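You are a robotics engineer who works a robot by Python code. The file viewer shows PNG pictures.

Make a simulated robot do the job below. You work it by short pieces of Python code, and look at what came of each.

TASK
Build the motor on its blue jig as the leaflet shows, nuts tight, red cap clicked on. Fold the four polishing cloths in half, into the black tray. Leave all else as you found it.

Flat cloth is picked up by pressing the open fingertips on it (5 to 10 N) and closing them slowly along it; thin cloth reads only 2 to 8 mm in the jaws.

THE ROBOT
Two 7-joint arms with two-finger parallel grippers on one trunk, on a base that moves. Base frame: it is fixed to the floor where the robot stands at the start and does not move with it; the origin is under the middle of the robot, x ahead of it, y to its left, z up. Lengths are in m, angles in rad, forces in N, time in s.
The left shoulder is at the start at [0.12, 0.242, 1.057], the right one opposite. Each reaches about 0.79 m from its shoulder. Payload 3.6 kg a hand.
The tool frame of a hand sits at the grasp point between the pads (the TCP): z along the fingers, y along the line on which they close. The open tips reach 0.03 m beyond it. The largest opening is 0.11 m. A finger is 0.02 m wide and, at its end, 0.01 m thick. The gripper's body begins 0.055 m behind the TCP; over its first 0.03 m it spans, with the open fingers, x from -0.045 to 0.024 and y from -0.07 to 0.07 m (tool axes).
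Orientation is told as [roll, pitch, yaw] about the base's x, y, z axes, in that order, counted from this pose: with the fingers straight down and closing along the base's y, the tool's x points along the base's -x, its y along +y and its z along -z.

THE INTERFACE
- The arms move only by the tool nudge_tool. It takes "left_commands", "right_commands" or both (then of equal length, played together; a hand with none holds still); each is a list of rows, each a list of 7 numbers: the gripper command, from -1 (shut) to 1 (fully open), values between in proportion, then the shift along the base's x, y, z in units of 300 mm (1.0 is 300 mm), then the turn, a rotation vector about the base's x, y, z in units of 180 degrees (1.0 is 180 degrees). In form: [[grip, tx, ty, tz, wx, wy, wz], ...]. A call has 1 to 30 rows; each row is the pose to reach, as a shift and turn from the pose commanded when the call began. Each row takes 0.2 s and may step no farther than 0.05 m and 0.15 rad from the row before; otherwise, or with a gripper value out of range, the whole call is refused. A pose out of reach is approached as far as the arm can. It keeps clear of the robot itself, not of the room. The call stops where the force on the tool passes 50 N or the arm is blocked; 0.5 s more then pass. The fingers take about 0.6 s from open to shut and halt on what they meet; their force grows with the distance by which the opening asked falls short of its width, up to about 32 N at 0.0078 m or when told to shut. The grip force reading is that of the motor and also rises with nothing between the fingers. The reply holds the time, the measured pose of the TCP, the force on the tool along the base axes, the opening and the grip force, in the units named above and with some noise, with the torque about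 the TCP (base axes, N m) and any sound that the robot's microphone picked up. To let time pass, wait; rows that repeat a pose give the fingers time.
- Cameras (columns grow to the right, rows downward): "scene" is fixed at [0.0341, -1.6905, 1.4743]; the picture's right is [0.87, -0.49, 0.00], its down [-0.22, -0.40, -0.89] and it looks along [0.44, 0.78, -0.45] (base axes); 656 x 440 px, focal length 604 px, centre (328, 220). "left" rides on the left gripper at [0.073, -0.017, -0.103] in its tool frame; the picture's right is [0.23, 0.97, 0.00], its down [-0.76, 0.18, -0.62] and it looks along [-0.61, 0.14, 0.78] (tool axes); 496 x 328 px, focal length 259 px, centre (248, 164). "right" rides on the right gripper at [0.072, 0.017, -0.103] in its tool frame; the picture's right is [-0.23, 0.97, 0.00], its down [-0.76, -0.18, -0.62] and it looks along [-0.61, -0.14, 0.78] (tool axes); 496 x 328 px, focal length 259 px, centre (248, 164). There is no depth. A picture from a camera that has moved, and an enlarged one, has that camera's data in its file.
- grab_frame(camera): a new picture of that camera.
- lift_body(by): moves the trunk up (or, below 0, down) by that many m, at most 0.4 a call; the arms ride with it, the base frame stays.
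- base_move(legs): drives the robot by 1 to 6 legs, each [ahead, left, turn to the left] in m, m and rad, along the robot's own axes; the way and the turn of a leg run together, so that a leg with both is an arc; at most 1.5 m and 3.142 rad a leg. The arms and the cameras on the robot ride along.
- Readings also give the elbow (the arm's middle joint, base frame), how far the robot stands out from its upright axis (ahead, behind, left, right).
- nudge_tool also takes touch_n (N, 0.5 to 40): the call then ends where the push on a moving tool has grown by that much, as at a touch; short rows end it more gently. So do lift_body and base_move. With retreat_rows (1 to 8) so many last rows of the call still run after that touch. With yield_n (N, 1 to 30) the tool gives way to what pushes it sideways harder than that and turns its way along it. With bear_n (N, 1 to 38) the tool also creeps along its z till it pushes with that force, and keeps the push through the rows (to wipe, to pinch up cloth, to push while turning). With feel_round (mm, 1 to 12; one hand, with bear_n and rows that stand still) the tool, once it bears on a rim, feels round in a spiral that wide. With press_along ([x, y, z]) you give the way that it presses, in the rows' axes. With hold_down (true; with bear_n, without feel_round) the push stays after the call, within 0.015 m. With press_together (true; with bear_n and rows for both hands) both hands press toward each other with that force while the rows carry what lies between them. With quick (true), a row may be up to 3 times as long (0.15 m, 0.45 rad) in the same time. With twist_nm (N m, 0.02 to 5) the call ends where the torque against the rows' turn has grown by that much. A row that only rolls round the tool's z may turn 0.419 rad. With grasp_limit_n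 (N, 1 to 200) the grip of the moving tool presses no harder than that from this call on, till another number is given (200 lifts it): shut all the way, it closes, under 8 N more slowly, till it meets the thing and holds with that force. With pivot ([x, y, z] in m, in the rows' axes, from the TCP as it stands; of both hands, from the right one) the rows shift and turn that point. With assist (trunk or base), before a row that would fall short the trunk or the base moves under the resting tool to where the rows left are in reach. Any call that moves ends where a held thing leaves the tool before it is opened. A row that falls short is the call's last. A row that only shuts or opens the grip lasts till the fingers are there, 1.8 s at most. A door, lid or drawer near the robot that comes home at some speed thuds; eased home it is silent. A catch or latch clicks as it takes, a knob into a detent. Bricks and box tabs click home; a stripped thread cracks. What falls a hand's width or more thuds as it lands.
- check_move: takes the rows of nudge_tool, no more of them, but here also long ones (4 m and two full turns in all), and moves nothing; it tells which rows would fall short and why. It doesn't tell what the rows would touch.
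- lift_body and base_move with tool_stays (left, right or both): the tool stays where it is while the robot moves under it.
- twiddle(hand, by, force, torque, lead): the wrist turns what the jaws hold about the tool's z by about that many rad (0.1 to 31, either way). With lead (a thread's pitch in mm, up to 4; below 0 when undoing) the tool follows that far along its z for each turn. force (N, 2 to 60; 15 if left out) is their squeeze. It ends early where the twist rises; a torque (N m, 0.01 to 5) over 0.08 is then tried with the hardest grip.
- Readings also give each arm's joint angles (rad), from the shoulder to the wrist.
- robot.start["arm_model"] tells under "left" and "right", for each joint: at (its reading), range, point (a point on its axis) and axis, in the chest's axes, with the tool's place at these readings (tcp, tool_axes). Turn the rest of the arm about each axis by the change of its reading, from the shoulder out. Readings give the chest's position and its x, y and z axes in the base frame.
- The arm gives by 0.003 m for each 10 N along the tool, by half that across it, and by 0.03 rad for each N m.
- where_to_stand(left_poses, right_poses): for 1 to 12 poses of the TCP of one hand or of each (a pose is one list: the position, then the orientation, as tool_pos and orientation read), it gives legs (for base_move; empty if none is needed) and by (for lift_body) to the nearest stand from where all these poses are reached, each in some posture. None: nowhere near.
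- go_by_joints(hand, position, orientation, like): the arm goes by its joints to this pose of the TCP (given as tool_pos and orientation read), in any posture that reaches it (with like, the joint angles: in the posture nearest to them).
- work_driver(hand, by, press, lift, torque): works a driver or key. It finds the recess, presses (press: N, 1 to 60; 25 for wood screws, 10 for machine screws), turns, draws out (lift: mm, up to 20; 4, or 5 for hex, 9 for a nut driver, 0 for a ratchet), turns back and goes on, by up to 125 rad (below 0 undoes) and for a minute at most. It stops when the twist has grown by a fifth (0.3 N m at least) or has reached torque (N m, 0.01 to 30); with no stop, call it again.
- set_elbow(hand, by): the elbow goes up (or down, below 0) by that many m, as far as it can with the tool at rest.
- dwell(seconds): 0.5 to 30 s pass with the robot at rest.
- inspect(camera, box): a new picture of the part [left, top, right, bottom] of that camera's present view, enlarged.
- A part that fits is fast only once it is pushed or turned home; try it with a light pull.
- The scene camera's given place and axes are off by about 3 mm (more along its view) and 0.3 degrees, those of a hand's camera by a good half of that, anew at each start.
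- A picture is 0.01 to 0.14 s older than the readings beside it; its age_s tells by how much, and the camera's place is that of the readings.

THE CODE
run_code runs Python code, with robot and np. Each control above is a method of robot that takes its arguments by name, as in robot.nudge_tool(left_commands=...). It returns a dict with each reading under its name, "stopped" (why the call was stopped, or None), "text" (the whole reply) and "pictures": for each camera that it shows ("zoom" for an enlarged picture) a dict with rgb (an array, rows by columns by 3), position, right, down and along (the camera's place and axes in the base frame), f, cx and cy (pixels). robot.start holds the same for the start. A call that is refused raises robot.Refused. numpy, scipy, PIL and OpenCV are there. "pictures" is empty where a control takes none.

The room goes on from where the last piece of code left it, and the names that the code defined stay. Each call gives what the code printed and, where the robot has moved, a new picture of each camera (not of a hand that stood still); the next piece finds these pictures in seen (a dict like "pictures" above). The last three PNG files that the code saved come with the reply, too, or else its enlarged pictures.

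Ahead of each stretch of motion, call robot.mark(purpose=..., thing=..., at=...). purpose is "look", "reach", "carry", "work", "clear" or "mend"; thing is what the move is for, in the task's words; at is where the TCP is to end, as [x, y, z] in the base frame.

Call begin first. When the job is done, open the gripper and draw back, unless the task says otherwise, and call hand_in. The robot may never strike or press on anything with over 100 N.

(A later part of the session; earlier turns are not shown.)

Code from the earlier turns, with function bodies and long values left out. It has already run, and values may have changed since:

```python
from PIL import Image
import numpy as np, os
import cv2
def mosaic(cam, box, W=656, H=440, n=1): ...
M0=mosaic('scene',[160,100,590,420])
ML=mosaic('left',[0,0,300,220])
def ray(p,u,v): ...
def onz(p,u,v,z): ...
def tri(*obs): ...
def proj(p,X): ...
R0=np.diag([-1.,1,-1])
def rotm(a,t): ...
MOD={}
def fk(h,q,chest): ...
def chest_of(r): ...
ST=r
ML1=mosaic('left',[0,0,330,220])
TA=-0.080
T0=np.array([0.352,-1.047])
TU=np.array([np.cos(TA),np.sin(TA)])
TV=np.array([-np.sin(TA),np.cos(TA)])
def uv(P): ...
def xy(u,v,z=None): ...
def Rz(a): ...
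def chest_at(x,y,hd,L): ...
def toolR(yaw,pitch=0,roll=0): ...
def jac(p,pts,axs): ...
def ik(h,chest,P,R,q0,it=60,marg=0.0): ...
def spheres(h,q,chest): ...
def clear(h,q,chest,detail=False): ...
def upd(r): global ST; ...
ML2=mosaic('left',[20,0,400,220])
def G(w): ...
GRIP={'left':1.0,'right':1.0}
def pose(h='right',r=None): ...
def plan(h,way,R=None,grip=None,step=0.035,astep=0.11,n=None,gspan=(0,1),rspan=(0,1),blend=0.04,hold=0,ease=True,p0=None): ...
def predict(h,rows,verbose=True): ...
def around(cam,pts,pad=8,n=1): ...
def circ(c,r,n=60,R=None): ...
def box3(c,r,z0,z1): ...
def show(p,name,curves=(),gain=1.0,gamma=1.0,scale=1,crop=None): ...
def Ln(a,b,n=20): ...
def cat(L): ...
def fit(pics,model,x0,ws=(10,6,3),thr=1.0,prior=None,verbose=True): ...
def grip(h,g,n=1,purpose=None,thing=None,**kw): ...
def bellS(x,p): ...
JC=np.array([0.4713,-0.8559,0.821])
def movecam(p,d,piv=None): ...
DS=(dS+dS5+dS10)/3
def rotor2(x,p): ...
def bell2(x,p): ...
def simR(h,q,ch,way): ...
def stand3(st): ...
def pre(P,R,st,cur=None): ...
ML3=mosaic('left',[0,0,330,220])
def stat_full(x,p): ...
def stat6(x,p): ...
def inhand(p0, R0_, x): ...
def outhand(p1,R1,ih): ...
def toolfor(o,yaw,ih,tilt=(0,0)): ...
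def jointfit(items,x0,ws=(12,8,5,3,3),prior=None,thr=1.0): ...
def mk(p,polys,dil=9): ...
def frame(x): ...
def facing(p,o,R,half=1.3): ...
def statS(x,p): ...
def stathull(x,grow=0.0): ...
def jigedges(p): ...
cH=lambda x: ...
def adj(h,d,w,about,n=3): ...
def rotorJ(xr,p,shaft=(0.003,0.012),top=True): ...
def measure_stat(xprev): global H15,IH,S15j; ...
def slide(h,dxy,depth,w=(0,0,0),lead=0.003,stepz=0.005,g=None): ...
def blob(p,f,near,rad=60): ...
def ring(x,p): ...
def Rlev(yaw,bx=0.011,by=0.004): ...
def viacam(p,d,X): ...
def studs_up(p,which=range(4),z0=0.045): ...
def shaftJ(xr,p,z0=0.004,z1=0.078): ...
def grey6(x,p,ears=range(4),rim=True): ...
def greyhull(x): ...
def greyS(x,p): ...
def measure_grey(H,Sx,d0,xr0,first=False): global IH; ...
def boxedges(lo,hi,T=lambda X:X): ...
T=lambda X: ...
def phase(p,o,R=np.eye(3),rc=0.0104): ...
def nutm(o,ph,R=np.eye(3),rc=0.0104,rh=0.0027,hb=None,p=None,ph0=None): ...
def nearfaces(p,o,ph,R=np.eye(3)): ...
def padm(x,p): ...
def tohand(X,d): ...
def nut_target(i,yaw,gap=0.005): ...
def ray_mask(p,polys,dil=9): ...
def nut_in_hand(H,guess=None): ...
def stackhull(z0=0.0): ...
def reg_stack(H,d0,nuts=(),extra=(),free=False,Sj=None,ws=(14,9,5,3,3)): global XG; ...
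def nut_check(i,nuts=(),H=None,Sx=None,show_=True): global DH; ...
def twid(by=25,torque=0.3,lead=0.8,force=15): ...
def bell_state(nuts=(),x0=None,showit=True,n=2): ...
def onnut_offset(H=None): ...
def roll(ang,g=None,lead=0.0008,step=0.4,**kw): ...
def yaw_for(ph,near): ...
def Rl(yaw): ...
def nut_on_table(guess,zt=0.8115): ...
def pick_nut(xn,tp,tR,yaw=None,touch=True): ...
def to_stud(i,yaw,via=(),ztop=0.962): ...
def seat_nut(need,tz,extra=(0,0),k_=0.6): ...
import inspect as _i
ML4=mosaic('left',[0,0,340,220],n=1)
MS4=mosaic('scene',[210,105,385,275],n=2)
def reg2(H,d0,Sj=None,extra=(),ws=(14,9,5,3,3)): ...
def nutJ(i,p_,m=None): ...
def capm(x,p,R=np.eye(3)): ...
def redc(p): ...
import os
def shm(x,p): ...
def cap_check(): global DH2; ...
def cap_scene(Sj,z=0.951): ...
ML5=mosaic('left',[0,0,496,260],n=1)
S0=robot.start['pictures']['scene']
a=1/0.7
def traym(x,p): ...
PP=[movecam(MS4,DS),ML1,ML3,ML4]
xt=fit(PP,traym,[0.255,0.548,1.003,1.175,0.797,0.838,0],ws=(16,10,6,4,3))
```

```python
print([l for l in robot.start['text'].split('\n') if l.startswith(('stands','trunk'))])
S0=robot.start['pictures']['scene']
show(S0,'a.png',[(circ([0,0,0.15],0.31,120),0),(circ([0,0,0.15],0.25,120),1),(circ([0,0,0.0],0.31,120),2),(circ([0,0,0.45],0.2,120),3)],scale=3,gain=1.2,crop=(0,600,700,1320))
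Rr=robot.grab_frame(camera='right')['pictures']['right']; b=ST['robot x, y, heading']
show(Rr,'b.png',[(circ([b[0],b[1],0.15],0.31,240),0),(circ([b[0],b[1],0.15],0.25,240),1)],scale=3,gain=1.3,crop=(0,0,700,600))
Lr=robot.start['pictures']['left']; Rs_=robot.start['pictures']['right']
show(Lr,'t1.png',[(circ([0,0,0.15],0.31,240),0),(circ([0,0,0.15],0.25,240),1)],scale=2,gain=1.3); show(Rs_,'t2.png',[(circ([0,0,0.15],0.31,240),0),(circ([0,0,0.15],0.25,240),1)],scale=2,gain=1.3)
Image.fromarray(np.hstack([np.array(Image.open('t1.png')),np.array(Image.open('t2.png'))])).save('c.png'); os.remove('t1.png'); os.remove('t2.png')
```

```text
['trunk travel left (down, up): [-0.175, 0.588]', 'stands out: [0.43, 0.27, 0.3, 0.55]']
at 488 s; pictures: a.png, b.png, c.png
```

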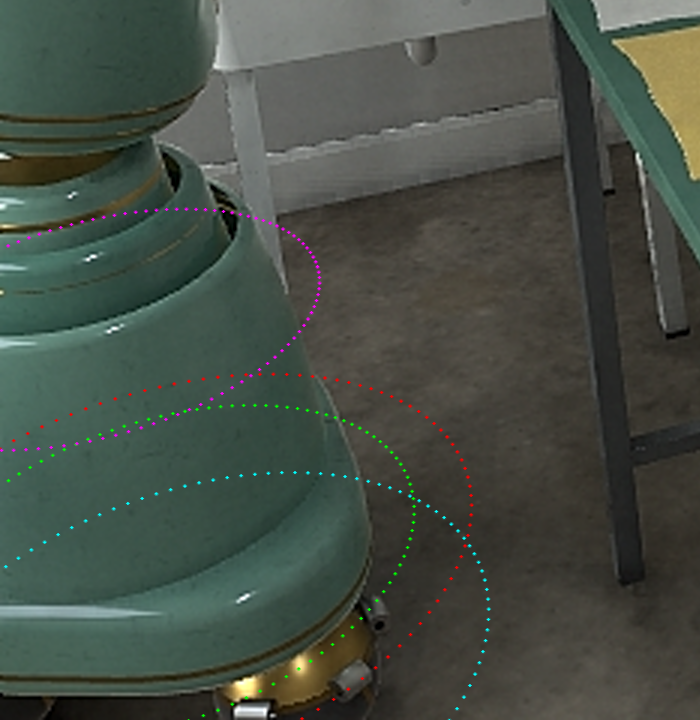

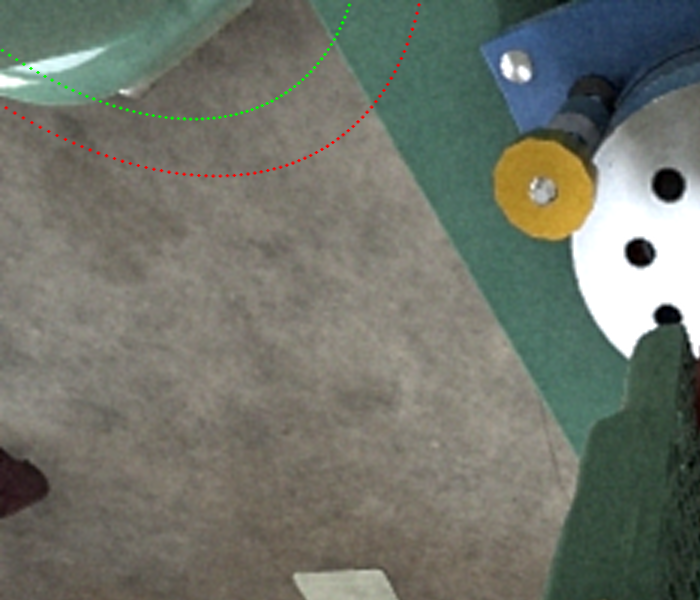

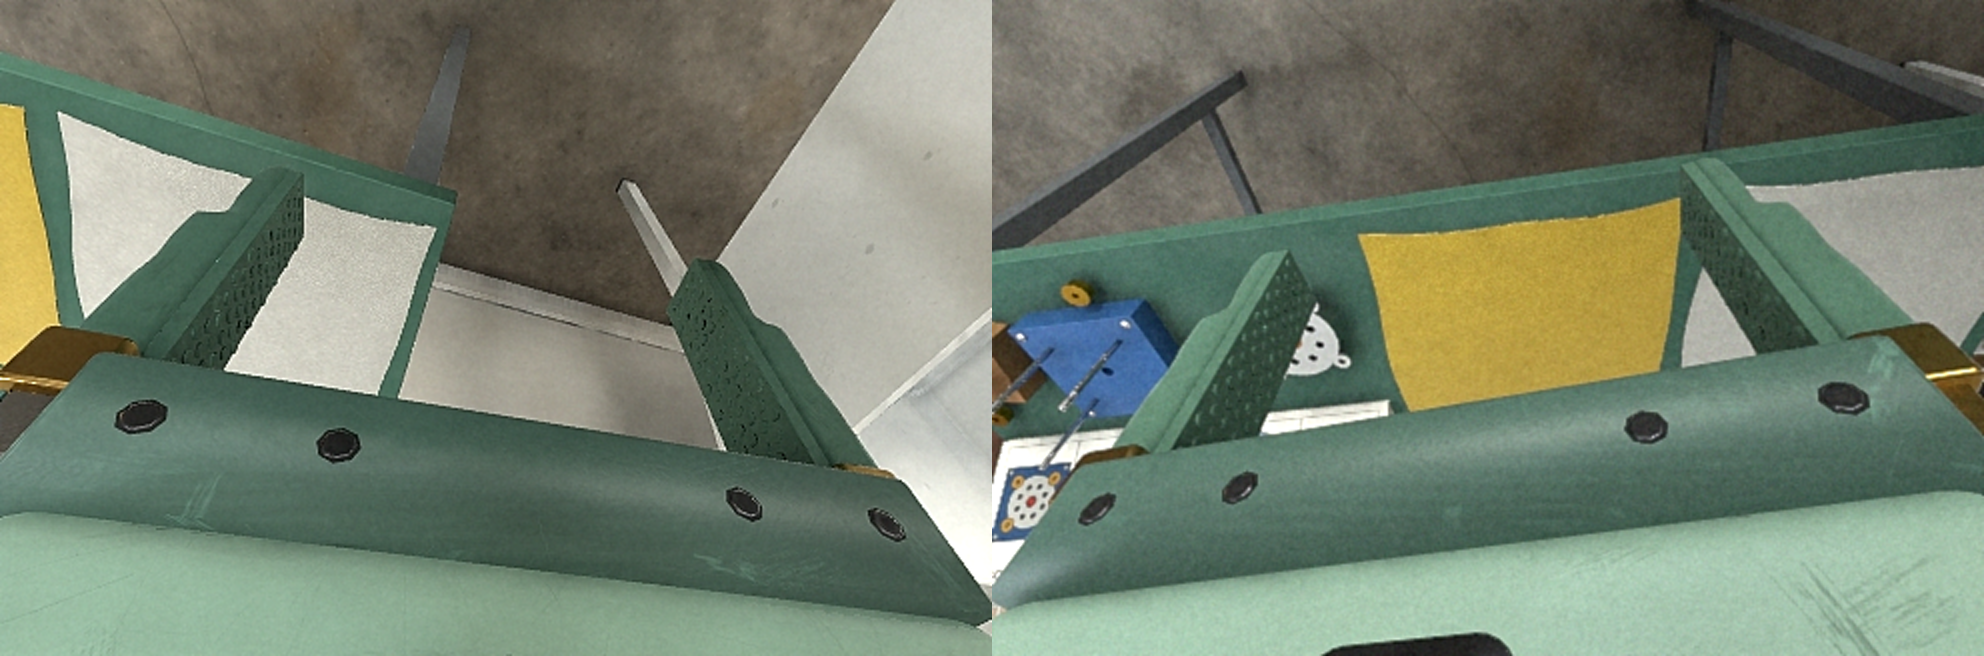

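```python
b=np.array(ST['robot x, y, heading'])
for z in (0.12,0.16):
    print('z',z)
    for u_,v_ in [(0,100),(70,106),(130,95),(200,45),(252,5)]:
        P=onz(Rr,u_/3,v_/3,z); d=Rz(-b[2])@(P-[b[0],b[1],0]); print('  R',d[:2].round(3),round(np.hypot(*d[:2]),3),round(np.degrees(np.arctan2(d[1],d[0]))))
    for u_,v_ in [(0,692),(100,695),(200,695),(280,665),(350,620),(372,560),(365,490),(325,380),(388,612)]:
        d=onz(S0,u_/3,(v_+600)/3,z); print('  S',d[:2].round(3),round(np.hypot(*d[:2]),3),round(np.degrees(np.arctan2(d[1],d[0]))))
print('wheel bottom',onz(S0,205/2,876/2,0), onz(S0,252/2,808/2,0.08))
# sink
for nm,(u_,v_) in dict(rimFR=(430,222),botFL=(160,446),rimBR=(360,152)).items():
    o,d=ray(S0,u_/2,v_/2); ou=uv(o); du=uv(o+d)-ou; t=((1.36 if nm!='rimBR' else 1.83)-ou[1])/du[1]; print(nm,(ou+t*du).round(3))
print('sink rim FL',uv(tri((ML5,1375*2,622*2),(ML5,1375*2,622*2+1))[0]) if False else '')
o,d=ray(ML5,1375*2,622*2); ou=uv(o); du=uv(o+d)-ou; print([(ou+(z-ou[2])/du[2]*du).round(3) for z in (0.85,0.9,0.95)])
o,d=ray(ML5,1178*2,433*2); ou=uv(o); du=uv(o+d)-ou; print([(ou+(z-ou[2])/du[2]*du).round(3) for z in (0.45,0.5,0.55)])
```

```text
z 0.12
  R [-0.32   0.072] 0.328 167
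  R [-0.286  0.005] 0.287 179
  R [-0.24  -0.052] 0.245 -168
  R [-0.147 -0.112] 0.185 -143
  R [-0.08  -0.153] 0.172 -118
  S [-0.169 -0.088] 0.191 -152
  S [-0.085 -0.14 ] 0.164 -121
  S [ 0.    -0.188] 0.188 -90
  S [ 0.076 -0.186] 0.2 -68
  S [ 0.15  -0.157] 0.217 -46
  S [ 0.189 -0.078] 0.205 -22
  S [0.208 0.04 ] 0.212 11
  S [0.21 0.27] 0.342 52
  S [ 0.186 -0.164] 0.248 -41
z 0.16
  R [-0.295  0.046] 0.298 171
  R [-0.263 -0.018] 0.263 -176
  R [-0.218 -0.072] 0.23 -162
  R [-0.129 -0.13 ] 0.183 -135
  R [-0.065 -0.169] 0.181 -111
  S [-0.163 -0.136] 0.212 -140
  S [-0.081 -0.186] 0.203 -114
  S [ 0.001 -0.232] 0.232 -90
  S [ 0.074 -0.23 ] 0.242 -72
  S [ 0.146 -0.202] 0.25 -54
  S [ 0.185 -0.126] 0.224 -34
  S [ 0.203 -0.011] 0.203 -3
  S [0.205 0.212] 0.295 46
  S [ 0.182 -0.21 ] 0.277 -49
wheel bottom [ 0.0917 -0.1377  0.    ] [ 0.1815 -0.1142  0.08  ]
rimFR [0.233 1.36  0.856]
botFL [-0.268  1.36   0.525]
rimBR [0.217 1.83  0.876]
sink rim FL 
[array([-0.316,  1.382,  0.85 ]), array([-0.301,  1.301,  0.9  ]), array([-0.285,  1.22 ,  0.95 ])]
[array([-0.296,  1.447,  0.45 ]), array([-0.288,  1.4  ,  0.5  ]), array([-0.281,  1.352,  0.55 ])]
at 488 s; pictures: none, as the robot has not moved
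```

```python
def ortho(p,u0,u1,v0,v1,z=0.799,res=0.0005):
    U,V=np.meshgrid(np.arange(u1,u0,-res),np.arange(v1,v0,-res),indexing='ij')
    P=np.concatenate([T0+U[...,None]*TU+V[...,None]*TV,np.full(U.shape+(1,),z)],-1); px=proj(p,P).astype(np.float32)-0.5
    return cv2.remap(p['rgb'],px[...,0],px[...,1],cv2.INTER_LINEAR)
def grid(im,u0,u1,v0,v1,res,step=0.05):
    im=np.ascontiguousarray(im)
    for u in np.arange(np.ceil(u0/step)*step,u1,step):
        y=int(round((u1-u)/res)); im[y:y+1,::4]=(255,255,255); cv2.putText(im,'%.2f'%u,(2,y-2),0,0.4,(255,255,0),1)
    for v in np.arange(np.ceil(v0/step)*step,v1,step):
        x=int(round((v1-v)/res)); im[::4,x:x+1]=(255,255,255); cv2.putText(im,'%.2f'%v,(x+2,12),0,0.4,(255,255,0),1)
    return im
bx=(-0.02,0.58,0.40,1.02)
Image.fromarray(np.hstack([grid(ortho(p_,*bx,res=0.0008),*bx,0.0008) for p_ in (ML2,ML4)])).save('a.png')
Image.fromarray(np.hstack([grid(ortho(p_,*bx,res=0.0008),*bx,0.0008) for p_ in (ML1,movecam(M0,DS))])).save('b.png')
print(uv(onz(Rr,8,160,0)),uv(onz(Rr,120,203,0)))
```

```text
[-1.3199 -0.1025  0.    ] [-0.9662 -0.5652  0.    ]
at 488 s; pictures: a.png, b.png
```

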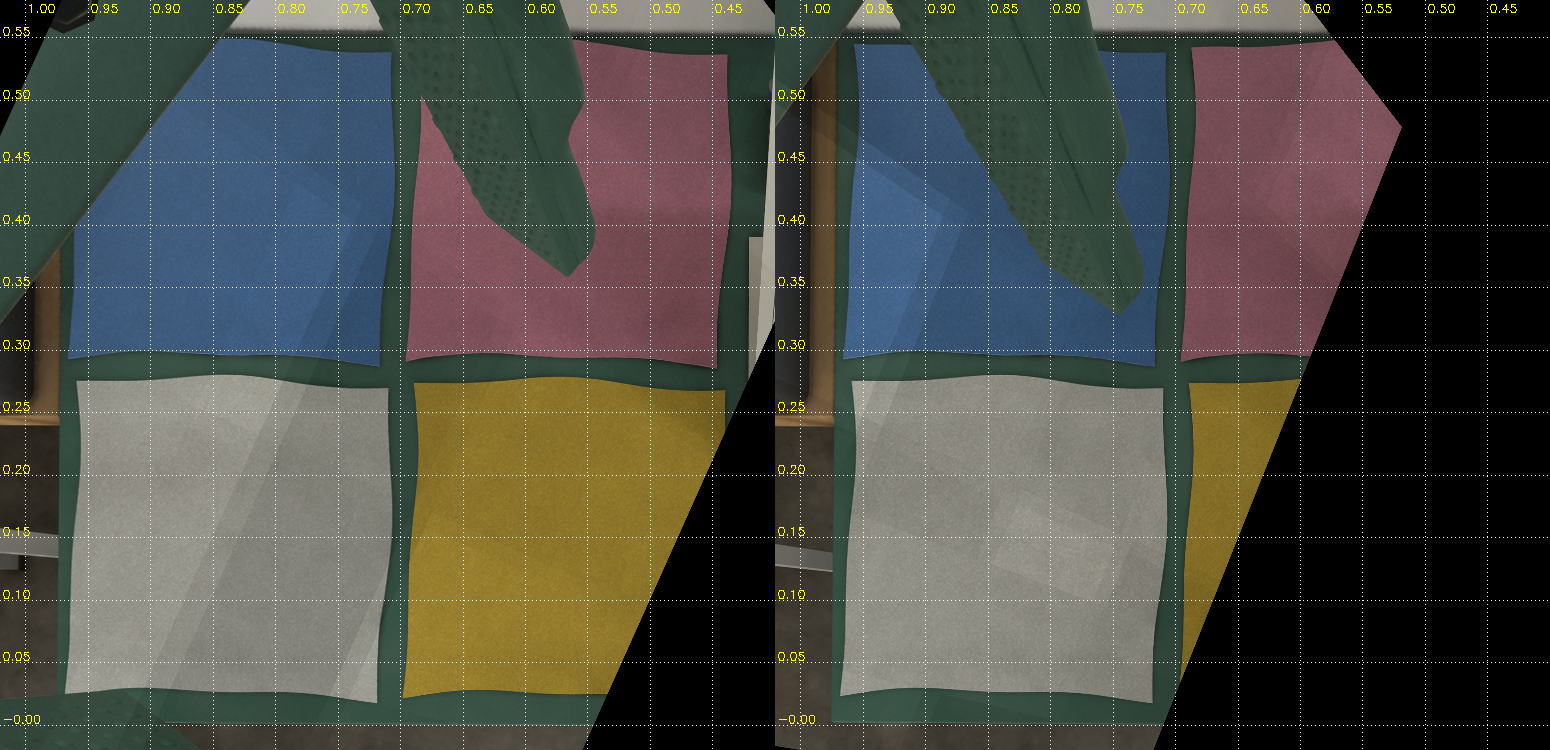

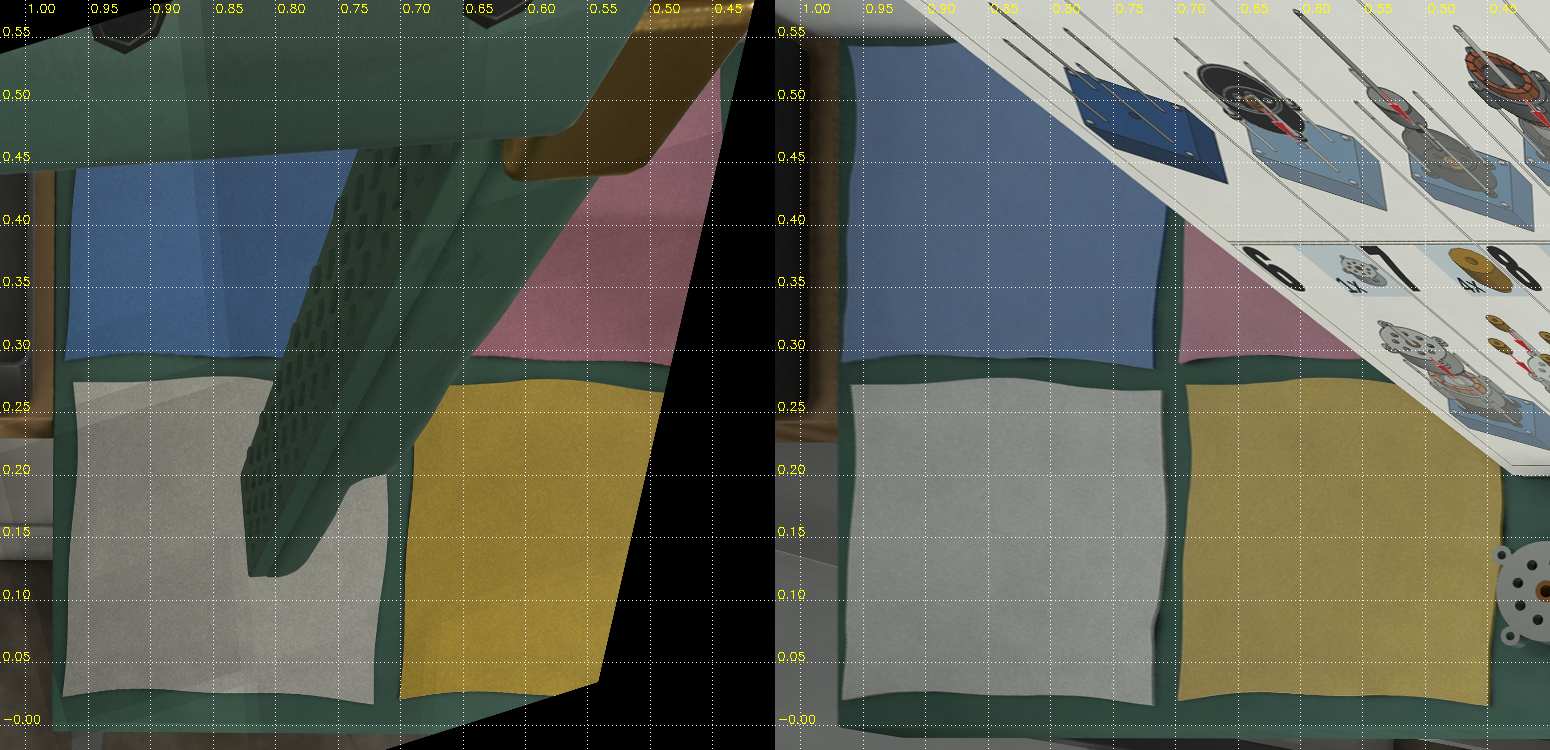

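```python
CL=dict(yellow=((0.055,0.5725),(0.242,0.5635)),white=((0.056,0.842),(0.243,0.833)),pink=((0.325,0.5695),(0.512,0.5615)),blue=((0.326,0.8395),(0.513,0.831)))
ZC=0.799
def RT(al,ro=0,yaw=0): return Rz(TA+yaw)@rotm([1,0,0],ro)@rotm([0,1,0],-al)@R0
def tcp_for(u,v,z,R): return xy(u,v,z)-R@np.array([0.007,0,0.029])     # low fingertip corner at u,v,z
def armarm(qL,qR,ch,detail=False):
    A=spheres('left',qL,ch); B=spheres('right',qR,ch)
    a=np.array([l[0] for l in A]); b=np.array([l[0] for l in B]); D=np.linalg.norm(a[:,None]-b[None],axis=2)-np.array([l[1] for l in A])[:,None]-np.array([l[1] for l in B])[None]
    i,j=np.unravel_index(D.argmin(),D.shape); return (round(float(D.min()),3),A[i][2],B[j][2]) if detail else D.min()
def marg(h,q): r=MOD[h]['rng']; return np.minimum(q-r[:,0],r[:,1]-q).min()
def family(h,ch,P,R,n=150,seed=0):
    rg=np.random.default_rng(seed); r=MOD[h]['rng']; out=[]
    for i in range(n):
        q,ok=ik(h,ch,P,R,rg.uniform(r[:,0],r[:,1]),it=60,marg=0.05)
        if ok: out.append(q)
    return np.array(out)
stT=(-0.26,1.07,-0.25); ch=chest_at(*stand3(stT),0.0); al=0.35; R=RT(al)
for h,u in (('left',0.493),('right',0.306)):
    Q=family(h,ch,tcp_for(u,1.075,0.87,R),R); print(h,len(Q))
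    E=np.array([uv(fk(h,q,ch)[2][3]) for q in Q]); 
    for i in np.argsort(E[:,2])[::max(1,len(Q)//28)]: print('  ',Q[i].round(2),'elb',E[i].round(2),'marg %.2f'%marg(h,Q[i]))
```

```text
left 49
   [ 1.38 -0.13 -0.03  1.08  0.7  -2.33  1.16] elb [0.19 1.16 0.94] marg 0.28
   [ 1.38 -0.14 -0.01  1.08  0.68 -2.32  1.15] elb [0.19 1.16 0.94] marg 0.27
   [ 1.38 -0.07 -0.12  1.08  0.81 -2.34  1.23] elb [0.19 1.18 0.94] marg 0.33
   [ 1.38 -0.18  0.06  1.08  0.58 -2.31  1.09] elb [0.18 1.15 0.94] marg 0.22
   [ 1.38 -0.18  0.07  1.08  2.02  2.3   2.54] elb [0.18 1.15 0.94] marg 0.22
   [ 1.38 -0.18  0.07  1.08  2.02  2.3   2.54] elb [0.18 1.15 0.94] marg 0.22
   [ 1.4   0.01 -0.27  1.08  2.39  2.33  2.73] elb [0.2  1.2  0.94] marg 0.27
   [ 1.4   0.01 -0.27  1.08  0.98 -2.33  1.32] elb [0.2  1.2  0.94] marg 0.41
   [ 1.39 -0.25  0.19  1.08  0.41 -2.26  0.99] elb [0.17 1.14 0.94] marg 0.15
   [ 1.4   0.03 -0.31  1.08  1.02 -2.33  1.34] elb [0.2  1.2  0.94] marg 0.43
   [ 1.39 -0.27  0.23  1.08  0.36 -2.25  0.95] elb [0.17 1.13 0.95] marg 0.13
   [ 1.4  -0.3   0.29  1.08  0.27 -2.22  0.9 ] elb [0.17 1.12 0.95] marg 0.10
   [ 1.41 -0.32  0.33  1.08  0.22 -2.2   0.87] elb [0.17 1.12 0.95] marg 0.08
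   [ 1.44  0.11 -0.47  1.08  2.64  2.29  2.88] elb [0.21 1.22 0.95] marg 0.12
   [ 1.44  0.12 -0.48  1.08  1.18 -2.28  1.41] elb [0.21 1.22 0.95] marg 0.52
   [ 1.45  0.14 -0.52  1.08  1.22 -2.27  1.43] elb [0.21 1.23 0.96] marg 0.54
   [ 1.46  0.15 -0.55  1.08  1.23 -2.26  1.43] elb [0.21 1.23 0.96] marg 0.55
   [ 1.49  0.19 -0.64  1.08  1.3  -2.22  1.46] elb [0.22 1.24 0.97] marg 0.59
   [ 1.68  0.35 -1.13  1.08 -2.81  1.95 -2.91] elb [0.23 1.28 1.02] marg 0.05
   [ 1.68  0.35 -1.13  1.08 -2.81  1.95 -2.91] elb [0.23 1.28 1.02] marg 0.05
   [ 1.68  0.35 -1.13  1.08 -2.81  1.95 -2.91] elb [0.23 1.28 1.02] marg 0.05
   [ 1.68  0.35 -1.13  1.08 -2.81  1.95 -2.91] elb [0.23 1.28 1.02] marg 0.05
   [ 1.7   0.35 -1.18  1.08 -2.76  1.92 -2.88] elb [0.23 1.28 1.02] marg 0.10
   [ 1.71  0.36 -1.18  1.08 -2.75  1.91 -2.88] elb [0.23 1.28 1.02] marg 0.11
   [ 1.71  0.36 -1.18  1.08 -2.75  1.91 -2.88] elb [0.23 1.28 1.02] marg 0.11
   [ 1.75  0.37 -1.28  1.08 -2.65  1.86 -2.83] elb [0.23 1.28 1.03] marg 0.18
   [ 1.8   0.38 -1.37  1.08 -2.55  1.8  -2.78] elb [0.23 1.29 1.04] marg 0.22
   [ 1.8   0.38 -1.38  1.08 -2.53  1.79 -2.77] elb [0.23 1.29 1.05] marg 0.23
   [ 1.84  0.39 -1.45  1.08 -2.46  1.75 -2.74] elb [0.23 1.29 1.05] marg 0.26
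   [ 1.84  0.39 -1.47  1.08 -2.44  1.74 -2.73] elb [0.23 1.29 1.06] marg 0.27
   [ 1.87  0.39 -1.52  1.08  1.79 -1.7   1.47] elb [0.23 1.29 1.06] marg 0.79
   [ 1.87  0.39 -1.52  1.08 -2.38  1.7  -2.71] elb [0.23 1.29 1.06] marg 0.29
   [ 1.9   0.39 -1.57  1.08  1.82 -1.67  1.46] elb [0.23 1.29 1.07] marg 0.79
   [ 1.92  0.39 -1.62  1.08  1.84 -1.64  1.45] elb [0.23 1.29 1.07] marg 0.79
   [ 1.95  0.39 -1.68  1.08 -2.22  1.6  -2.65] elb [0.23 1.29 1.08] marg 0.35
   [ 2.11  0.35 -2.01  1.08  2.06 -1.39  1.37] elb [0.22 1.28 1.12] marg 0.55
   [ 2.12  0.34 -2.03  1.08 -1.86  1.38 -2.56] elb [0.22 1.28 1.12] marg 0.44
   [ 2.14  0.33 -2.09  1.08  2.1  -1.34  1.35] elb [0.22 1.28 1.13] marg 0.48
   [ 2.14  0.33 -2.09  1.08 -1.79  1.34 -2.55] elb [0.22 1.28 1.13] marg 0.45
   [ 2.19  0.3  -2.21  1.08  2.18 -1.27  1.31] elb [0.22 1.27 1.14] marg 0.36
   [ 2.23  0.27 -2.3   1.08  2.25 -1.21  1.27] elb [0.22 1.26 1.15] marg 0.27
   [ 2.24  0.26 -2.33  1.08 -1.52  1.19 -2.54] elb [0.21 1.26 1.15] marg 0.24
   [ 2.25  0.25 -2.35  1.08  2.3  -1.17  1.25] elb [0.21 1.26 1.16] marg 0.21
   [ 2.28  0.22 -2.43  1.08 -1.4   1.13 -2.54] elb [0.21 1.25 1.16] marg 0.14
   [ 2.28  0.22 -2.43  1.08 -1.39  1.12 -2.55] elb [0.21 1.25 1.16] marg 0.13
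   [ 2.31  0.19 -2.51  1.08 -1.29  1.08 -2.56] elb [0.21 1.24 1.17] marg 0.05
   [ 2.31  0.18 -2.52  1.08 -1.28  1.08 -2.56] elb [0.21 1.24 1.17] marg 0.05
   [ 2.31  0.18 -2.52  1.08  2.44 -1.08  1.16] elb [0.21 1.24 1.17] marg 0.05
   [ 2.31  0.18 -2.52  1.08  2.44 -1.08  1.16] elb [0.21 1.24 1.17] marg 0.05
right 26
   [ 1.7  -0.21 -1.31  1.28 -2.81  2.04 -2.68] elb [0.11 0.82 1.02] marg 0.05
   [ 1.7  -0.21 -1.31  1.28 -2.81  2.04 -2.68] elb [0.11 0.82 1.02] marg 0.05
   [ 1.7  -0.21 -1.31  1.28 -2.81  2.04 -2.68] elb [0.11 0.82 1.02] marg 0.05
   [ 1.7  -0.21 -1.31  1.28 -2.81  2.04 -2.68] elb [0.11 0.82 1.02] marg 0.05
   [ 1.7  -0.21 -1.31  1.28 -2.81  2.04 -2.68] elb [0.11 0.82 1.02] marg 0.05
   [ 1.71 -0.21 -1.32  1.28  1.7  -2.04  1.83] elb [0.11 0.82 1.02] marg 0.19
   [ 1.72 -0.21 -1.34  1.28  1.71 -2.02  1.83] elb [0.11 0.82 1.02] marg 0.19
   [ 1.81 -0.19 -1.45  1.28 -2.59  1.9  -2.55] elb [0.11 0.82 1.05] marg 0.21
   [ 1.83 -0.19 -1.46  1.28 -2.56  1.88 -2.54] elb [0.11 0.82 1.05] marg 0.21
   [ 1.83 -0.19 -1.47  1.28 -2.55  1.87 -2.53] elb [0.11 0.82 1.05] marg 0.21
   [ 1.84 -0.19 -1.48  1.28  1.79 -1.85  1.8 ] elb [0.11 0.82 1.06] marg 0.21
   [ 1.85 -0.19 -1.49  1.28 -2.52  1.85 -2.51] elb [0.11 0.82 1.06] marg 0.21
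   [ 1.87 -0.19 -1.51  1.28 -2.48  1.82 -2.5 ] elb [0.11 0.82 1.06] marg 0.22
   [ 1.88 -0.19 -1.53  1.28 -2.45  1.81 -2.48] elb [0.11 0.82 1.06] marg 0.22
   [ 1.88 -0.19 -1.53  1.28 -2.44  1.8  -2.48] elb [0.11 0.82 1.07] marg 0.22
   [ 1.91 -0.19 -1.56  1.28 -2.39  1.76 -2.45] elb [0.11 0.81 1.07] marg 0.22
   [ 1.96 -0.19 -1.63  1.28 -2.29  1.69 -2.41] elb [0.11 0.82 1.09] marg 0.22
   [ 1.99 -0.19 -1.66  1.28 -2.25  1.66 -2.39] elb [0.11 0.82 1.09] marg 0.21
   [ 1.99 -0.19 -1.66  1.28 -2.25  1.66 -2.39] elb [0.11 0.82 1.09] marg 0.21
   [ 2.01 -0.19 -1.69  1.28 -2.2   1.62 -2.37] elb [0.11 0.82 1.1 ] marg 0.21
   [ 2.04 -0.19 -1.72  1.28 -2.14  1.58 -2.35] elb [0.11 0.82 1.11] marg 0.21
   [ 2.2  -0.23 -1.92  1.28  2.07 -1.36  1.64] elb [0.1  0.83 1.15] marg 0.17
   [ 2.23 -0.24 -1.95  1.28 -1.79  1.33 -2.26] elb [0.09 0.84 1.15] marg 0.16
   [ 2.26 -0.26 -1.99  1.28 -1.73  1.28 -2.25] elb [0.09 0.84 1.16] marg 0.15
   [ 2.28 -0.27 -2.02  1.28  2.16 -1.25  1.59] elb [0.09 0.84 1.17] marg 0.13
   [ 2.38 -0.32 -2.15  1.28  2.28 -1.11  1.5 ] elb [0.08 0.86 1.19] marg 0.08
at 488 s; pictures: none, as the robot has not moved
```

```python
ang=np.radians([0,15,34,45,55,70,90,115,140,160,180]); rad_=[0.212,0.216,0.235,0.262,0.265,0.25,0.235,0.205,0.22,0.27,0.31]
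aa=np.linspace(-np.pi,np.pi,144,endpoint=False); OUT=np.interp(np.abs(aa),ang,rad_)[:,None]*np.stack([np.cos(aa),np.sin(aa)],1)
LEGS=np.array([[0.03,0.935],[0.03,0.04],[0.203,1.384],[-0.289,1.382]])
def baseclear(st):
    o=OUT@Rz(st[2])[:2,:2].T+np.array(st[:2]); d=np.linalg.norm(o[:,None]-LEGS[None],axis=2).min(0)
    rel_=(LEGS-np.array(st[:2]))@Rz(st[2])[:2,:2]; ins=np.linalg.norm(rel_,axis=1)<np.interp(np.abs(np.arctan2(rel_[:,1],rel_[:,0])),ang,rad_)
    return (np.where(ins,-d,d)-0.022).min()
QL0=np.array([2.0,0.39,-1.75,1.08,1.9,-1.55,1.43]); QR0=np.array([2.0,-0.15,-1.68,1.28,1.9,-1.62,1.75])
def ikE(h,ch,P,R,q0,q3=None):
    q,ok=ik(h,ch,P,R,q0,it=40,marg=0.02)
    if not ok or q3 is None: return q,ok
    for i in range(8):
        p,Rc,pts,axs=fk(h,q,ch); n=np.linalg.svd(jac(p,pts,axs))[2][-1]
        if abs(n[2])<0.05 or abs(q3-q[2])<0.02: break
        q2,ok2=ik(h,ch,P,R,q+n*np.clip((q3-q[2])/n[2],-0.3,0.3),it=15,marg=0.02)
        if not ok2: break
        q=q2
    return q,True
def evalst(st,L,al,pairs):
    ch=chest_at(*stand3(st),L); R=RT(al); o=[]
    for F,B,z in pairs:
        qL,a=ikE('left',ch,tcp_for(*B,z,R),R,QL0,-1.75); qR,b=ikE('right',ch,tcp_for(*F,z,R),R,QR0,-1.68)
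        if not(a and b): return None
        o.append((min(qL[3],qR[3]),qR[1],armarm(qL,qR,ch)))
    return np.min(o,0)
import itertools,time
t0=time.time()
for name,pairs,vs,us in (('tray',[((0.306,1.02),(0.493,1.02),0.93),((0.306,1.13),(0.493,1.13),0.803)],(1.05,1.08,1.11),(-0.26,-0.23,-0.20)),('blue',[(*CL['blue'],0.799),(*CL['blue'],0.94)],(0.78,0.81,0.84,0.87),(-0.27,-0.25))):
  for al in (0.35,0.5):
    res=[]
    for u,v,hd in itertools.product(us,vs,(-0.35,-0.25,-0.15,-0.05)):
        bc=baseclear((u,v,hd))
        if bc<0.015: continue
        e=evalst((u,v,hd),0.0,al,pairs)
        if e is not None: res.append((min(e[0]-0.6,(e[1]+0.35)*2),u,v,hd,bc,*e))
    res.sort(reverse=True); print(name,al)
    for r_ in res[:5]: print('   ',np.round(r_,3))
print(time.time()-t0)
```

```text
tray 0.35
    [ 0.42  -0.2    1.08  -0.15   0.024  1.02  -0.128  0.021]
    [ 0.36  -0.2    1.11  -0.25   0.042  1.106 -0.17   0.021]
    [ 0.294 -0.23   1.11  -0.25   0.05   0.894 -0.199  0.021]
    [ 0.277 -0.2    1.11  -0.15   0.036  0.877 -0.032  0.021]
    [ 0.248 -0.2    1.05  -0.15   0.015  1.134 -0.226  0.021]
tray 0.5
    [ 0.504 -0.2    1.11  -0.15   0.036  1.104 -0.022  0.03 ]
    [ 0.464 -0.2    1.08  -0.15   0.024  1.223 -0.118  0.03 ]
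    [ 0.437 -0.23   1.08  -0.15   0.052  1.037 -0.128  0.03 ]
    [ 0.424 -0.2    1.08  -0.05   0.019  1.024  0.012  0.03 ]
    [ 0.398 -0.2    1.11  -0.25   0.042  1.289 -0.151  0.03 ]
blue 0.35
    [ 0.29  -0.25   0.84  -0.25   0.034  0.89  -0.198  0.024]
    [ 0.23  -0.25   0.78  -0.15   0.047  0.838 -0.235  0.02 ]
    [ 0.162 -0.25   0.87  -0.35   0.026  1.009 -0.269  0.024]
    [ 0.162 -0.25   0.87  -0.25   0.036  0.762 -0.103  0.024]
    [ 0.128 -0.25   0.81  -0.15   0.045  0.728 -0.132  0.018]
blue 0.5
    [ 0.439 -0.25   0.87  -0.25   0.036  1.039 -0.054  0.033]
    [ 0.425 -0.25   0.81  -0.15   0.045  1.025 -0.091  0.033]
    [ 0.404 -0.25   0.84  -0.25   0.034  1.137 -0.148  0.033]
    [ 0.345 -0.27   0.84  -0.25   0.054  0.993 -0.177  0.033]
    [ 0.324 -0.25   0.84  -0.15   0.044  0.924  0.004  0.033]
1.1820893287658691
at 488 s; pictures: none, as the robot has not moved
```

```python
AL=0.4; RC_=RT(AL); HD=-0.2
STD=dict(tray=(-0.22,1.095,HD),blue=(-0.255,0.825,HD),pink=(-0.24,0.56,HD),white=(-0.46,0.835,HD),yellow=(-0.46,0.565,HD))
TF,TB=0.306,0.493
def chest_clear(h,q,ch):
    L=[l for l in spheres(h,q,ch) if l[2]!='upper']; C=(np.array([l[0] for l in L])-ch[0])@ch[1]; rad=np.array([l[1] for l in L])
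    return (np.linalg.norm(np.c_[C[:,0],np.maximum(np.abs(C[:,1])-0.03,0),np.maximum(np.abs(C[:,2]+0.1)-0.12,0)],axis=1)-0.16-rad).min()
def rep(tag,qL,qR,ch,ok=True):
    print('%-12s'%tag,ok,'L',qL.round(2),'R',qR.round(2),'aa',armarm(qL,qR,ch,True),'chest %.2f %.2f'%(chest_clear('left',qL,ch),chest_clear('right',qR,ch)),'env %.3f %.3f'%(clear('left',qL,ch),clear('right',qR,ch)),'elb z %.2f %.2f'%(fk('left',qL,ch)[2][3][2],fk('right',qR,ch)[2][3][2]))
def simboth(qL,qR,ch,F,B,z,R=RC_):
    a=simR('left',qL,ch,[(tcp_for(*B,z,R),R)])[0]; b=simR('right',qR,ch,[(tcp_for(*F,z,R),R)])[0]; return a[0],b[0],a[1] and b[1]
ch=chest_at(*stand3(STD['yellow']),0.0)
qL,_=ikE('left',ch,tcp_for(*CL['yellow'][1],0.89,RC_),RC_,QL0,-1.7); qR,_=ikE('right',ch,tcp_for(*CL['yellow'][0],0.89,RC_),RC_,QR0,-1.6); QLr,QRr=qL.copy(),qR.copy()
for c in ('yellow','white','blue','pink'):
    ch=chest_at(*stand3(STD[c]),0.0)
    for z in (0.89,0.799,0.95): qL,qR,ok=simboth(qL,qR,ch,*CL[c],z); rep(c+' %.2f'%z,qL,qR,ch,ok)
    ch=chest_at(*stand3(STD['tray']),0.0)
    for v,z in ((1.02,0.95),(1.13,0.805),(1.13,0.9)): qL,qR,ok=simboth(qL,qR,ch,(TF,v),(TB,v),z); rep('tray %.2f'%v,qL,qR,ch,ok)
# right arm's joint path
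ch=chest_of(ST); q0=np.array(ST['right_joint angles']); p,R=pose(); q0=simR('right',q0,ch,[(p+[-0.03,0.02,0.13],R)])[0][0]
for f in np.linspace(0,1,9):
    q=q0+(QRr-q0)*f; P,R_,pts,_=fk('right',q,ch); print(uv(P).round(2),'z axis',R_[:,2].round(2),'elb',uv(pts[3]).round(2),'env %.2f'%clear('right',q,ch),'aa %.2f'%armarm(QLr,q,ch))
```

```text
yellow 0.89  True L [ 2.01  0.4  -1.7   1.35  1.85 -1.64  1.67] R [ 2.01 -0.05 -1.6   1.63  1.89 -1.8   2.06] aa (0.026, 'cam', 'box') chest 0.25 0.10 env 0.088 0.234 elb z 1.10 1.10
yellow 0.80  True L [ 1.85  0.39 -1.74  1.34  1.66 -1.48  1.67] R [ 1.83 -0.06 -1.71  1.62  1.65 -1.7   2.06] aa (0.026, 'cam', 'box') chest 0.25 0.12 env 0.061 0.193 elb z 1.05 1.04
yellow 0.95  True L [ 2.11  0.38 -1.67  1.3   1.98 -1.75  1.66] R [ 2.12 -0.06 -1.53  1.58  2.04 -1.87  2.04] aa (0.026, 'cam', 'box') chest 0.25 0.09 env 0.111 0.262 elb z 1.13 1.14
tray 1.02    True L [ 2.08  0.12 -1.65  0.98  1.98 -1.75  1.6 ] R [ 2.09  0.19 -1.51  1.74  2.02 -1.88  1.96] aa (0.023, 'cam', 'box') chest 0.23 0.11 env 0.055 0.242 elb z 1.12 1.13
tray 1.13    True L [ 1.87  0.48 -1.74  1.37  1.66 -1.47  1.6 ] R [ 1.81 -0.16 -1.68  1.49  1.66 -1.72  2.02] aa (0.023, 'cam', 'box') chest 0.26 0.13 env 0.055 0.242 elb z 1.05 1.04
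tray 1.13    True L [ 2.03  0.49 -1.7   1.37  1.87 -1.64  1.6 ] R [ 1.99 -0.15 -1.56  1.49  1.9  -1.84  2.03] aa (0.023, 'cam', 'box') chest 0.26 0.11 env 0.055 0.242 elb z 1.10 1.10
white 0.89   True L [ 2.02  0.4  -1.71  1.34  1.86 -1.63  1.67] R [ 1.98 -0.05 -1.58  1.62  1.88 -1.83  2.07] aa (0.026, 'cam', 'box') chest 0.25 0.10 env 0.305 0.353 elb z 1.10 1.10
white 0.80   True L [ 1.86  0.39 -1.76  1.33  1.66 -1.47  1.66] R [ 1.8  -0.06 -1.68  1.62  1.64 -1.73  2.06] aa (0.026, 'cam', 'box') chest 0.25 0.12 env 0.305 0.323 elb z 1.05 1.04
white 0.95   True L [ 2.12  0.38 -1.68  1.29  1.99 -1.74  1.65] R [ 2.1  -0.06 -1.51  1.58  2.03 -1.91  2.05] aa (0.026, 'cam', 'box') chest 0.25 0.09 env 0.305 0.377 elb z 1.13 1.13
tray 1.02    True L [ 2.09  0.12 -1.67  0.98  1.99 -1.74  1.6 ] R [ 2.07  0.19 -1.49  1.74  2.02 -1.91  1.97] aa (0.023, 'cam', 'box') chest 0.23 0.11 env 0.055 0.242 elb z 1.13 1.12
tray 1.13    True L [ 1.87  0.48 -1.76  1.37  1.67 -1.46  1.6 ] R [ 1.78 -0.15 -1.65  1.49  1.65 -1.75  2.03] aa (0.023, 'cam', 'box') chest 0.26 0.13 env 0.055 0.242 elb z 1.06 1.03
tray 1.13    True L [ 2.04  0.48 -1.71  1.37  1.87 -1.63  1.6 ] R [ 1.97 -0.15 -1.53  1.49  1.89 -1.88  2.04] aa (0.023, 'cam', 'box') chest 0.26 0.11 env 0.055 0.242 elb z 1.11 1.09
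blue 0.89    True L [ 1.97  0.27 -1.67  0.93  1.85 -1.58  1.36] R [ 1.9  -0.15 -1.5   1.3   1.8  -1.83  1.82] aa (0.026, 'cam', 'box') chest 0.26 0.15 env 0.035 0.188 elb z 1.09 1.07
blue 0.80    True L [ 1.82  0.26 -1.71  0.91  1.71 -1.39  1.34] R [ 1.73 -0.15 -1.6   1.29  1.58 -1.69  1.79] aa (0.026, 'cam', 'box') chest 0.26 0.15 env 0.035 0.169 elb z 1.04 1.02
blue 0.95    True L [ 2.06  0.24 -1.63  0.86  1.95 -1.7   1.35] R [ 2.01 -0.16 -1.44  1.25  1.93 -1.92  1.82] aa (0.022, 'fore', 'body') chest 0.26 0.15 env 0.035 0.208 elb z 1.12 1.11
tray 1.02    True L [ 2.09  0.12 -1.67  0.98  1.99 -1.74  1.6 ] R [ 2.04  0.19 -1.46  1.74  2.02 -1.95  1.99] aa (0.023, 'cam', 'box') chest 0.23 0.11 env 0.055 0.242 elb z 1.13 1.12
tray 1.13    True L [ 1.88  0.48 -1.76  1.37  1.67 -1.45  1.6 ] R [ 1.75 -0.15 -1.62  1.49  1.63 -1.79  2.03] aa (0.023, 'cam', 'box') chest 0.26 0.13 env 0.055 0.242 elb z 1.06 1.02
tray 1.13    True L [ 2.04  0.48 -1.71  1.37  1.87 -1.63  1.6 ] R [ 1.94 -0.15 -1.5   1.49  1.88 -1.92  2.05] aa (0.023, 'cam', 'box') chest 0.26 0.11 env 0.055 0.242 elb z 1.11 1.08
pink 0.89    True L [ 1.98  0.3  -1.68  1.04  1.86 -1.59  1.44] R [ 1.89 -0.11 -1.48  1.4   1.8  -1.89  1.9 ] aa (0.026, 'cam', 'box') chest 0.26 0.15 env 0.036 0.059 elb z 1.09 1.07
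pink 0.80    True L [ 1.83  0.29 -1.73  1.03  1.7  -1.41  1.43] R [ 1.71 -0.11 -1.57  1.39  1.58 -1.75  1.86] aa (0.026, 'cam', 'box') chest 0.26 0.15 env 0.036 0.054 elb z 1.05 1.01
pink 0.95    True L [ 2.07  0.27 -1.65  0.98  1.96 -1.71  1.43] R [ 2.   -0.12 -1.42  1.35  1.95 -1.97  1.9 ] aa (0.026, 'cam', 'box') chest 0.26 0.14 env 0.036 0.068 elb z 1.12 1.11
tray 1.02    True L [ 2.09  0.12 -1.67  0.98  1.99 -1.74  1.6 ] R [ 2.01  0.18 -1.43  1.74  2.02 -1.99  2.01] aa (0.023, 'cam', 'box') chest 0.23 0.11 env 0.055 0.242 elb z 1.13 1.11
tray 1.13    True L [ 1.88  0.48 -1.76  1.37  1.67 -1.45  1.6 ] R [ 1.72 -0.15 -1.59  1.49  1.62 -1.83  2.03] aa (0.023, 'cam', 'box') chest 0.26 0.13 env 0.055 0.242 elb z 1.06 1.02
tray 1.13    True L [ 2.04  0.48 -1.72  1.37  1.87 -1.62  1.6 ] R [ 1.91 -0.15 -1.48  1.49  1.87 -1.96  2.06] aa (0.023, 'cam', 'box') chest 0.26 0.11 env 0.055 0.242 elb z 1.11 1.08
[0.07 0.22 1.09] z axis [ 0.  0. -1.] elb [-0.13  0.18  1.48] env 0.22 aa 0.46
[0.07 0.26 1.03] z axis [-0.09  0.22 -0.97] elb [-0.1   0.12  1.4 ] env 0.18 aa 0.48
[0.08 0.34 0.98] z axis [-0.19  0.37 -0.91] elb [-0.06  0.1   1.31] env 0.14 aa 0.49
[0.08 0.44 0.96] z axis [-0.29  0.43 -0.86] elb [-0.01  0.14  1.23] env 0.14 aa 0.45
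[0.07 0.56 0.97] z axis [-0.34  0.41 -0.85] elb [0.04 0.21 1.19] env 0.18 aa 0.35
[0.04 0.67 1.01] z axis [-0.3   0.35 -0.89] elb [0.08 0.32 1.19] env 0.22 aa 0.24
[-0.01  0.76  1.06] z axis [-0.15  0.3  -0.94] elb [0.08 0.42 1.22] env 0.26 aa 0.13
[-0.07  0.83  1.12] z axis [ 0.1   0.3  -0.95] elb [0.04 0.52 1.28] env 0.33 aa 0.01
[-0.15  0.88  1.17] z axis [ 0.39  0.38 -0.84] elb [-0.03  0.58  1.34] env 0.44 aa 0.03
at 488 s; pictures: none, as the robot has not moved
```

```python
OPEN=0.05
def both(rl,rr):
    n=max(len(rl),len(rr)); return rl+[rl[-1]]*(n-len(rl)),rr+[rr[-1]]*(n-len(rr))
def run2(rl,rr,purpose=None,thing=None,quiet=False,**kw):
    if purpose:
        at=pose('right')[0]+np.array(rr[-1][1:4])*0.3; robot.mark(purpose=purpose,thing=thing,at=[float(a) for a in at])
    r=upd(robot.nudge_tool(left_commands=rl,right_commands=rr,**kw)); GRIP['left']=rl[-1][0]; GRIP['right']=rr[-1][0]
    if not quiet: brief2(r)
    return r
def tip(h,r=None):
    p,R=pose(h,r); return uv(p+R@np.array([0.007,0,0.029]))
def brief2(r):
    print('t',r['time'],'stopped',r['stopped'],'base',uv(r['robot x, y, heading'][:2]).round(3),round(r['robot x, y, heading'][2]-TA,3),'chest z',r['chest position'][2])
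    for h in ('left','right'): print('  ',h,'tip',tip(h,r),'ori',np.array(r[h+'_orientation']),'F',r[h+'_force'],'w',r[h+'_grip_width'],'gf',r[h+'_grasp_force'],'q',np.round(r[h+'_joint angles'],2),'elb',uv(r[h+'_elbow']).round(2))
    ex=[l for l in r['text'].split('\n') if not l.startswith(('time','left_','right_','trunk travel','robot x','stands out','chest')) and 'joints allow' not in l]
    if ex: print('   ',ex)
def chk2(rl,rr):
    t=robot.check_move(left_commands=rl,right_commands=rr)['text']; print('check:',t); return 'every row is in reach' in t and 'short' not in t
PL,RL=pre(tcp_for(0.242,0.5635+0.04,0.91,RC_),RC_,STD['yellow']); PL=PL+[0,0,0.18]
PR,RR=pre(tcp_for(0.04,0.5725-0.04,0.91,RC_),RC_,STD['yellow']); PR=PR+[0,0,0.18]
print(uv(PL),uv(PR),GRIP)
p,R=pose('right')
rr=plan('right',[[p[0],p[1],1.05],xy(0.02,0.27,1.15)],None,grip=G(OPEN),gspan=(0,0.01),blend=0.04,n=11)
rr=[[G(0.03),0,0,0,0,0,0]]+rr
rl=plan('left',[PL],RL,grip=G(OPEN),n=12)
predict('right',rr); predict('left',rl)
print(np.abs(np.diff(np.array([[0]*7]+rl)[:,1:4],axis=0)).max()*.3)
print(chk2(rl,rr))
```

```text
[-0.0259  1.0763  1.1194] [-0.0954  0.8737  1.1194] {'left': 1.0, 'right': -1}
pred q [ 0.74  2.57 -0.86  2.37  2.55 -1.31  2.68] False end (np.float64(0.293), 'body', np.float64(0.46), 'body') arm 0.392 worst 0.127 elbow [-0.21  0.13  1.45]
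pred q [ 1.92  0.3  -1.9   1.    2.02 -1.46  1.32] True end (np.float64(0.668), 'body', np.float64(0.534), 'body') arm 0.591 worst 0.514 elbow [-0.36  0.97  1.31]
0.03733469500570031
check: every row is in reach
True
at 488 s; pictures: scene
```

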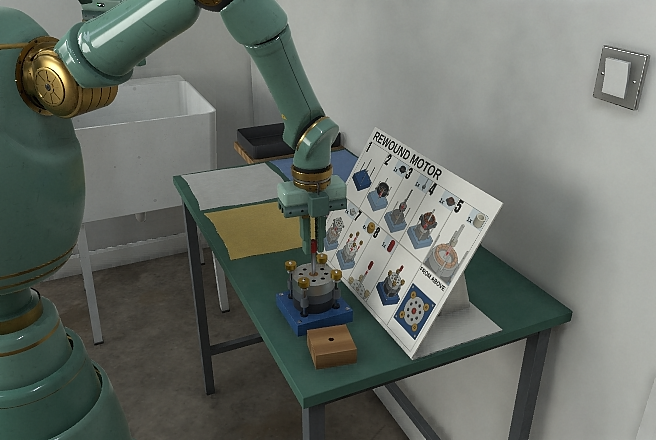

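```python
p,R=pose('right')
grip('right',G(0.036),purpose='clear',thing='red cap')
rr=plan('right',[[p[0],p[1],1.05],xy(0.05,0.25,1.13)],toolR(-1.0),grip=G(OPEN),gspan=(0.3,1),rspan=(0.3,1),blend=0.03,n=12)
rl=plan('left',[PL],RL,grip=G(OPEN),n=12)
q0=predict('right',rr); predict('left',rl); ch=chest_of(ST)
qe,ok=ikE('right',ch,PR,RR,QRr,-1.6); print(qe,ok)
for f in np.linspace(0,1,9):
    q=q0+(qe-q0)*f; P,R_,pts,_=fk('right',q,ch); print(uv(P).round(2),'z axis',R_[:,2].round(2),'elb',uv(pts[3]).round(2),'env %.2f'%clear('right',q,ch))
if chk2(rl,rr): run2(rl,rr,'clear','red cap')
Sx=around('scene',box3(JC,0.07,0.80,0.97),n=2); Sj=movecam(Sx,DS); Sj['mask']=None; xcs=cap_scene(Sj,0.953)
```

```text
t 488.2 stopped None | pos [ 0.4726 -0.8557  0.9647] uv [0.1049 0.2003 0.9647] ori [ 0.     0.002 -1.752] F [-0.1, -0.1, 0.0] M [0.0, -0.02, -0.01] w 0.0357 gf 0.1
   q [ 0.086  2.196 -1.052  1.977  2.297 -0.559  2.199] elbow [-0.041  0.166  1.403] chest [-0.0039 -0.4862  1.2427] base [-0.0342, -0.509, 0.622]
    ["right joints allow a turn about the tool's z of: [1.222, -5.585]"]
pred q [ 0.56  2.57 -0.93  2.26  2.53 -1.12  1.72] True end (np.float64(0.266), 'body', np.float64(0.44), 'body') arm 0.356 worst 0.131 elbow [-0.18  0.15  1.47]
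pred q [ 1.92  0.3  -1.9   1.    2.02 -1.46  1.32] True end (np.float64(0.668), 'body', np.float64(0.534), 'body') arm 0.591 worst 0.514 elbow [-0.36  0.97  1.31]
[ 1.8444  0.0723 -1.5999  1.5607  1.8925 -1.7428  1.8515] True
[0.05 0.25 1.13] z axis [-0.  0. -1.] elb [-0.18  0.15  1.47] env 0.27
[0.07 0.28 1.08] z axis [-0.06  0.18 -0.98] elb [-0.13  0.1   1.39] env 0.22
[0.09 0.34 1.03] z axis [-0.13  0.31 -0.94] elb [-0.07  0.1   1.31] env 0.19
[0.1  0.43 1.  ] z axis [-0.2   0.37 -0.91] elb [-0.02  0.13  1.24] env 0.16
[0.09 0.53 1.  ] z axis [-0.24  0.37 -0.9 ] elb [0.04 0.2  1.2 ] env 0.17
[0.07 0.63 1.01] z axis [-0.23  0.33 -0.91] elb [0.07 0.29 1.19] env 0.22
[0.03 0.73 1.04] z axis [-0.14  0.28 -0.95] elb [0.08 0.39 1.21] env 0.25
[-0.02  0.81  1.08] z axis [ 0.03  0.26 -0.97] elb [0.06 0.49 1.25] env 0.29
[-0.1   0.87  1.12] z axis [ 0.27  0.29 -0.92] elb [0.   0.56 1.29] env 0.38
check: every row is in reach
t 491.2 stopped None base [-0.428  0.505] 0.702 chest z 1.2427
   left tip [-0.0237  1.0806  1.0892] ori [-0.003 -0.396  0.824] F [0.0, -0.2, -0.1] w 0.0495 gf 0.0 q [ 1.92  0.3  -1.91  1.    2.03 -1.46  1.32] elb [-0.36  0.97  1.31]
   right tip [0.0461 0.2551 1.1015] ori [ 0.002  0.    -0.998] F [-0.2, 0.1, 0.1] w 0.0508 gf 0.2 q [ 0.85  2.4  -0.95  2.26  2.44 -1.43  2.  ] elb [-0.18  0.1   1.41]
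fit [ 0.4714 -0.8561  0.9525] n 97 inl 87 med 0.20
cap top over shaft top 0.0058950570221305565
at 491 s; pictures: scene, right, left, b.png
```

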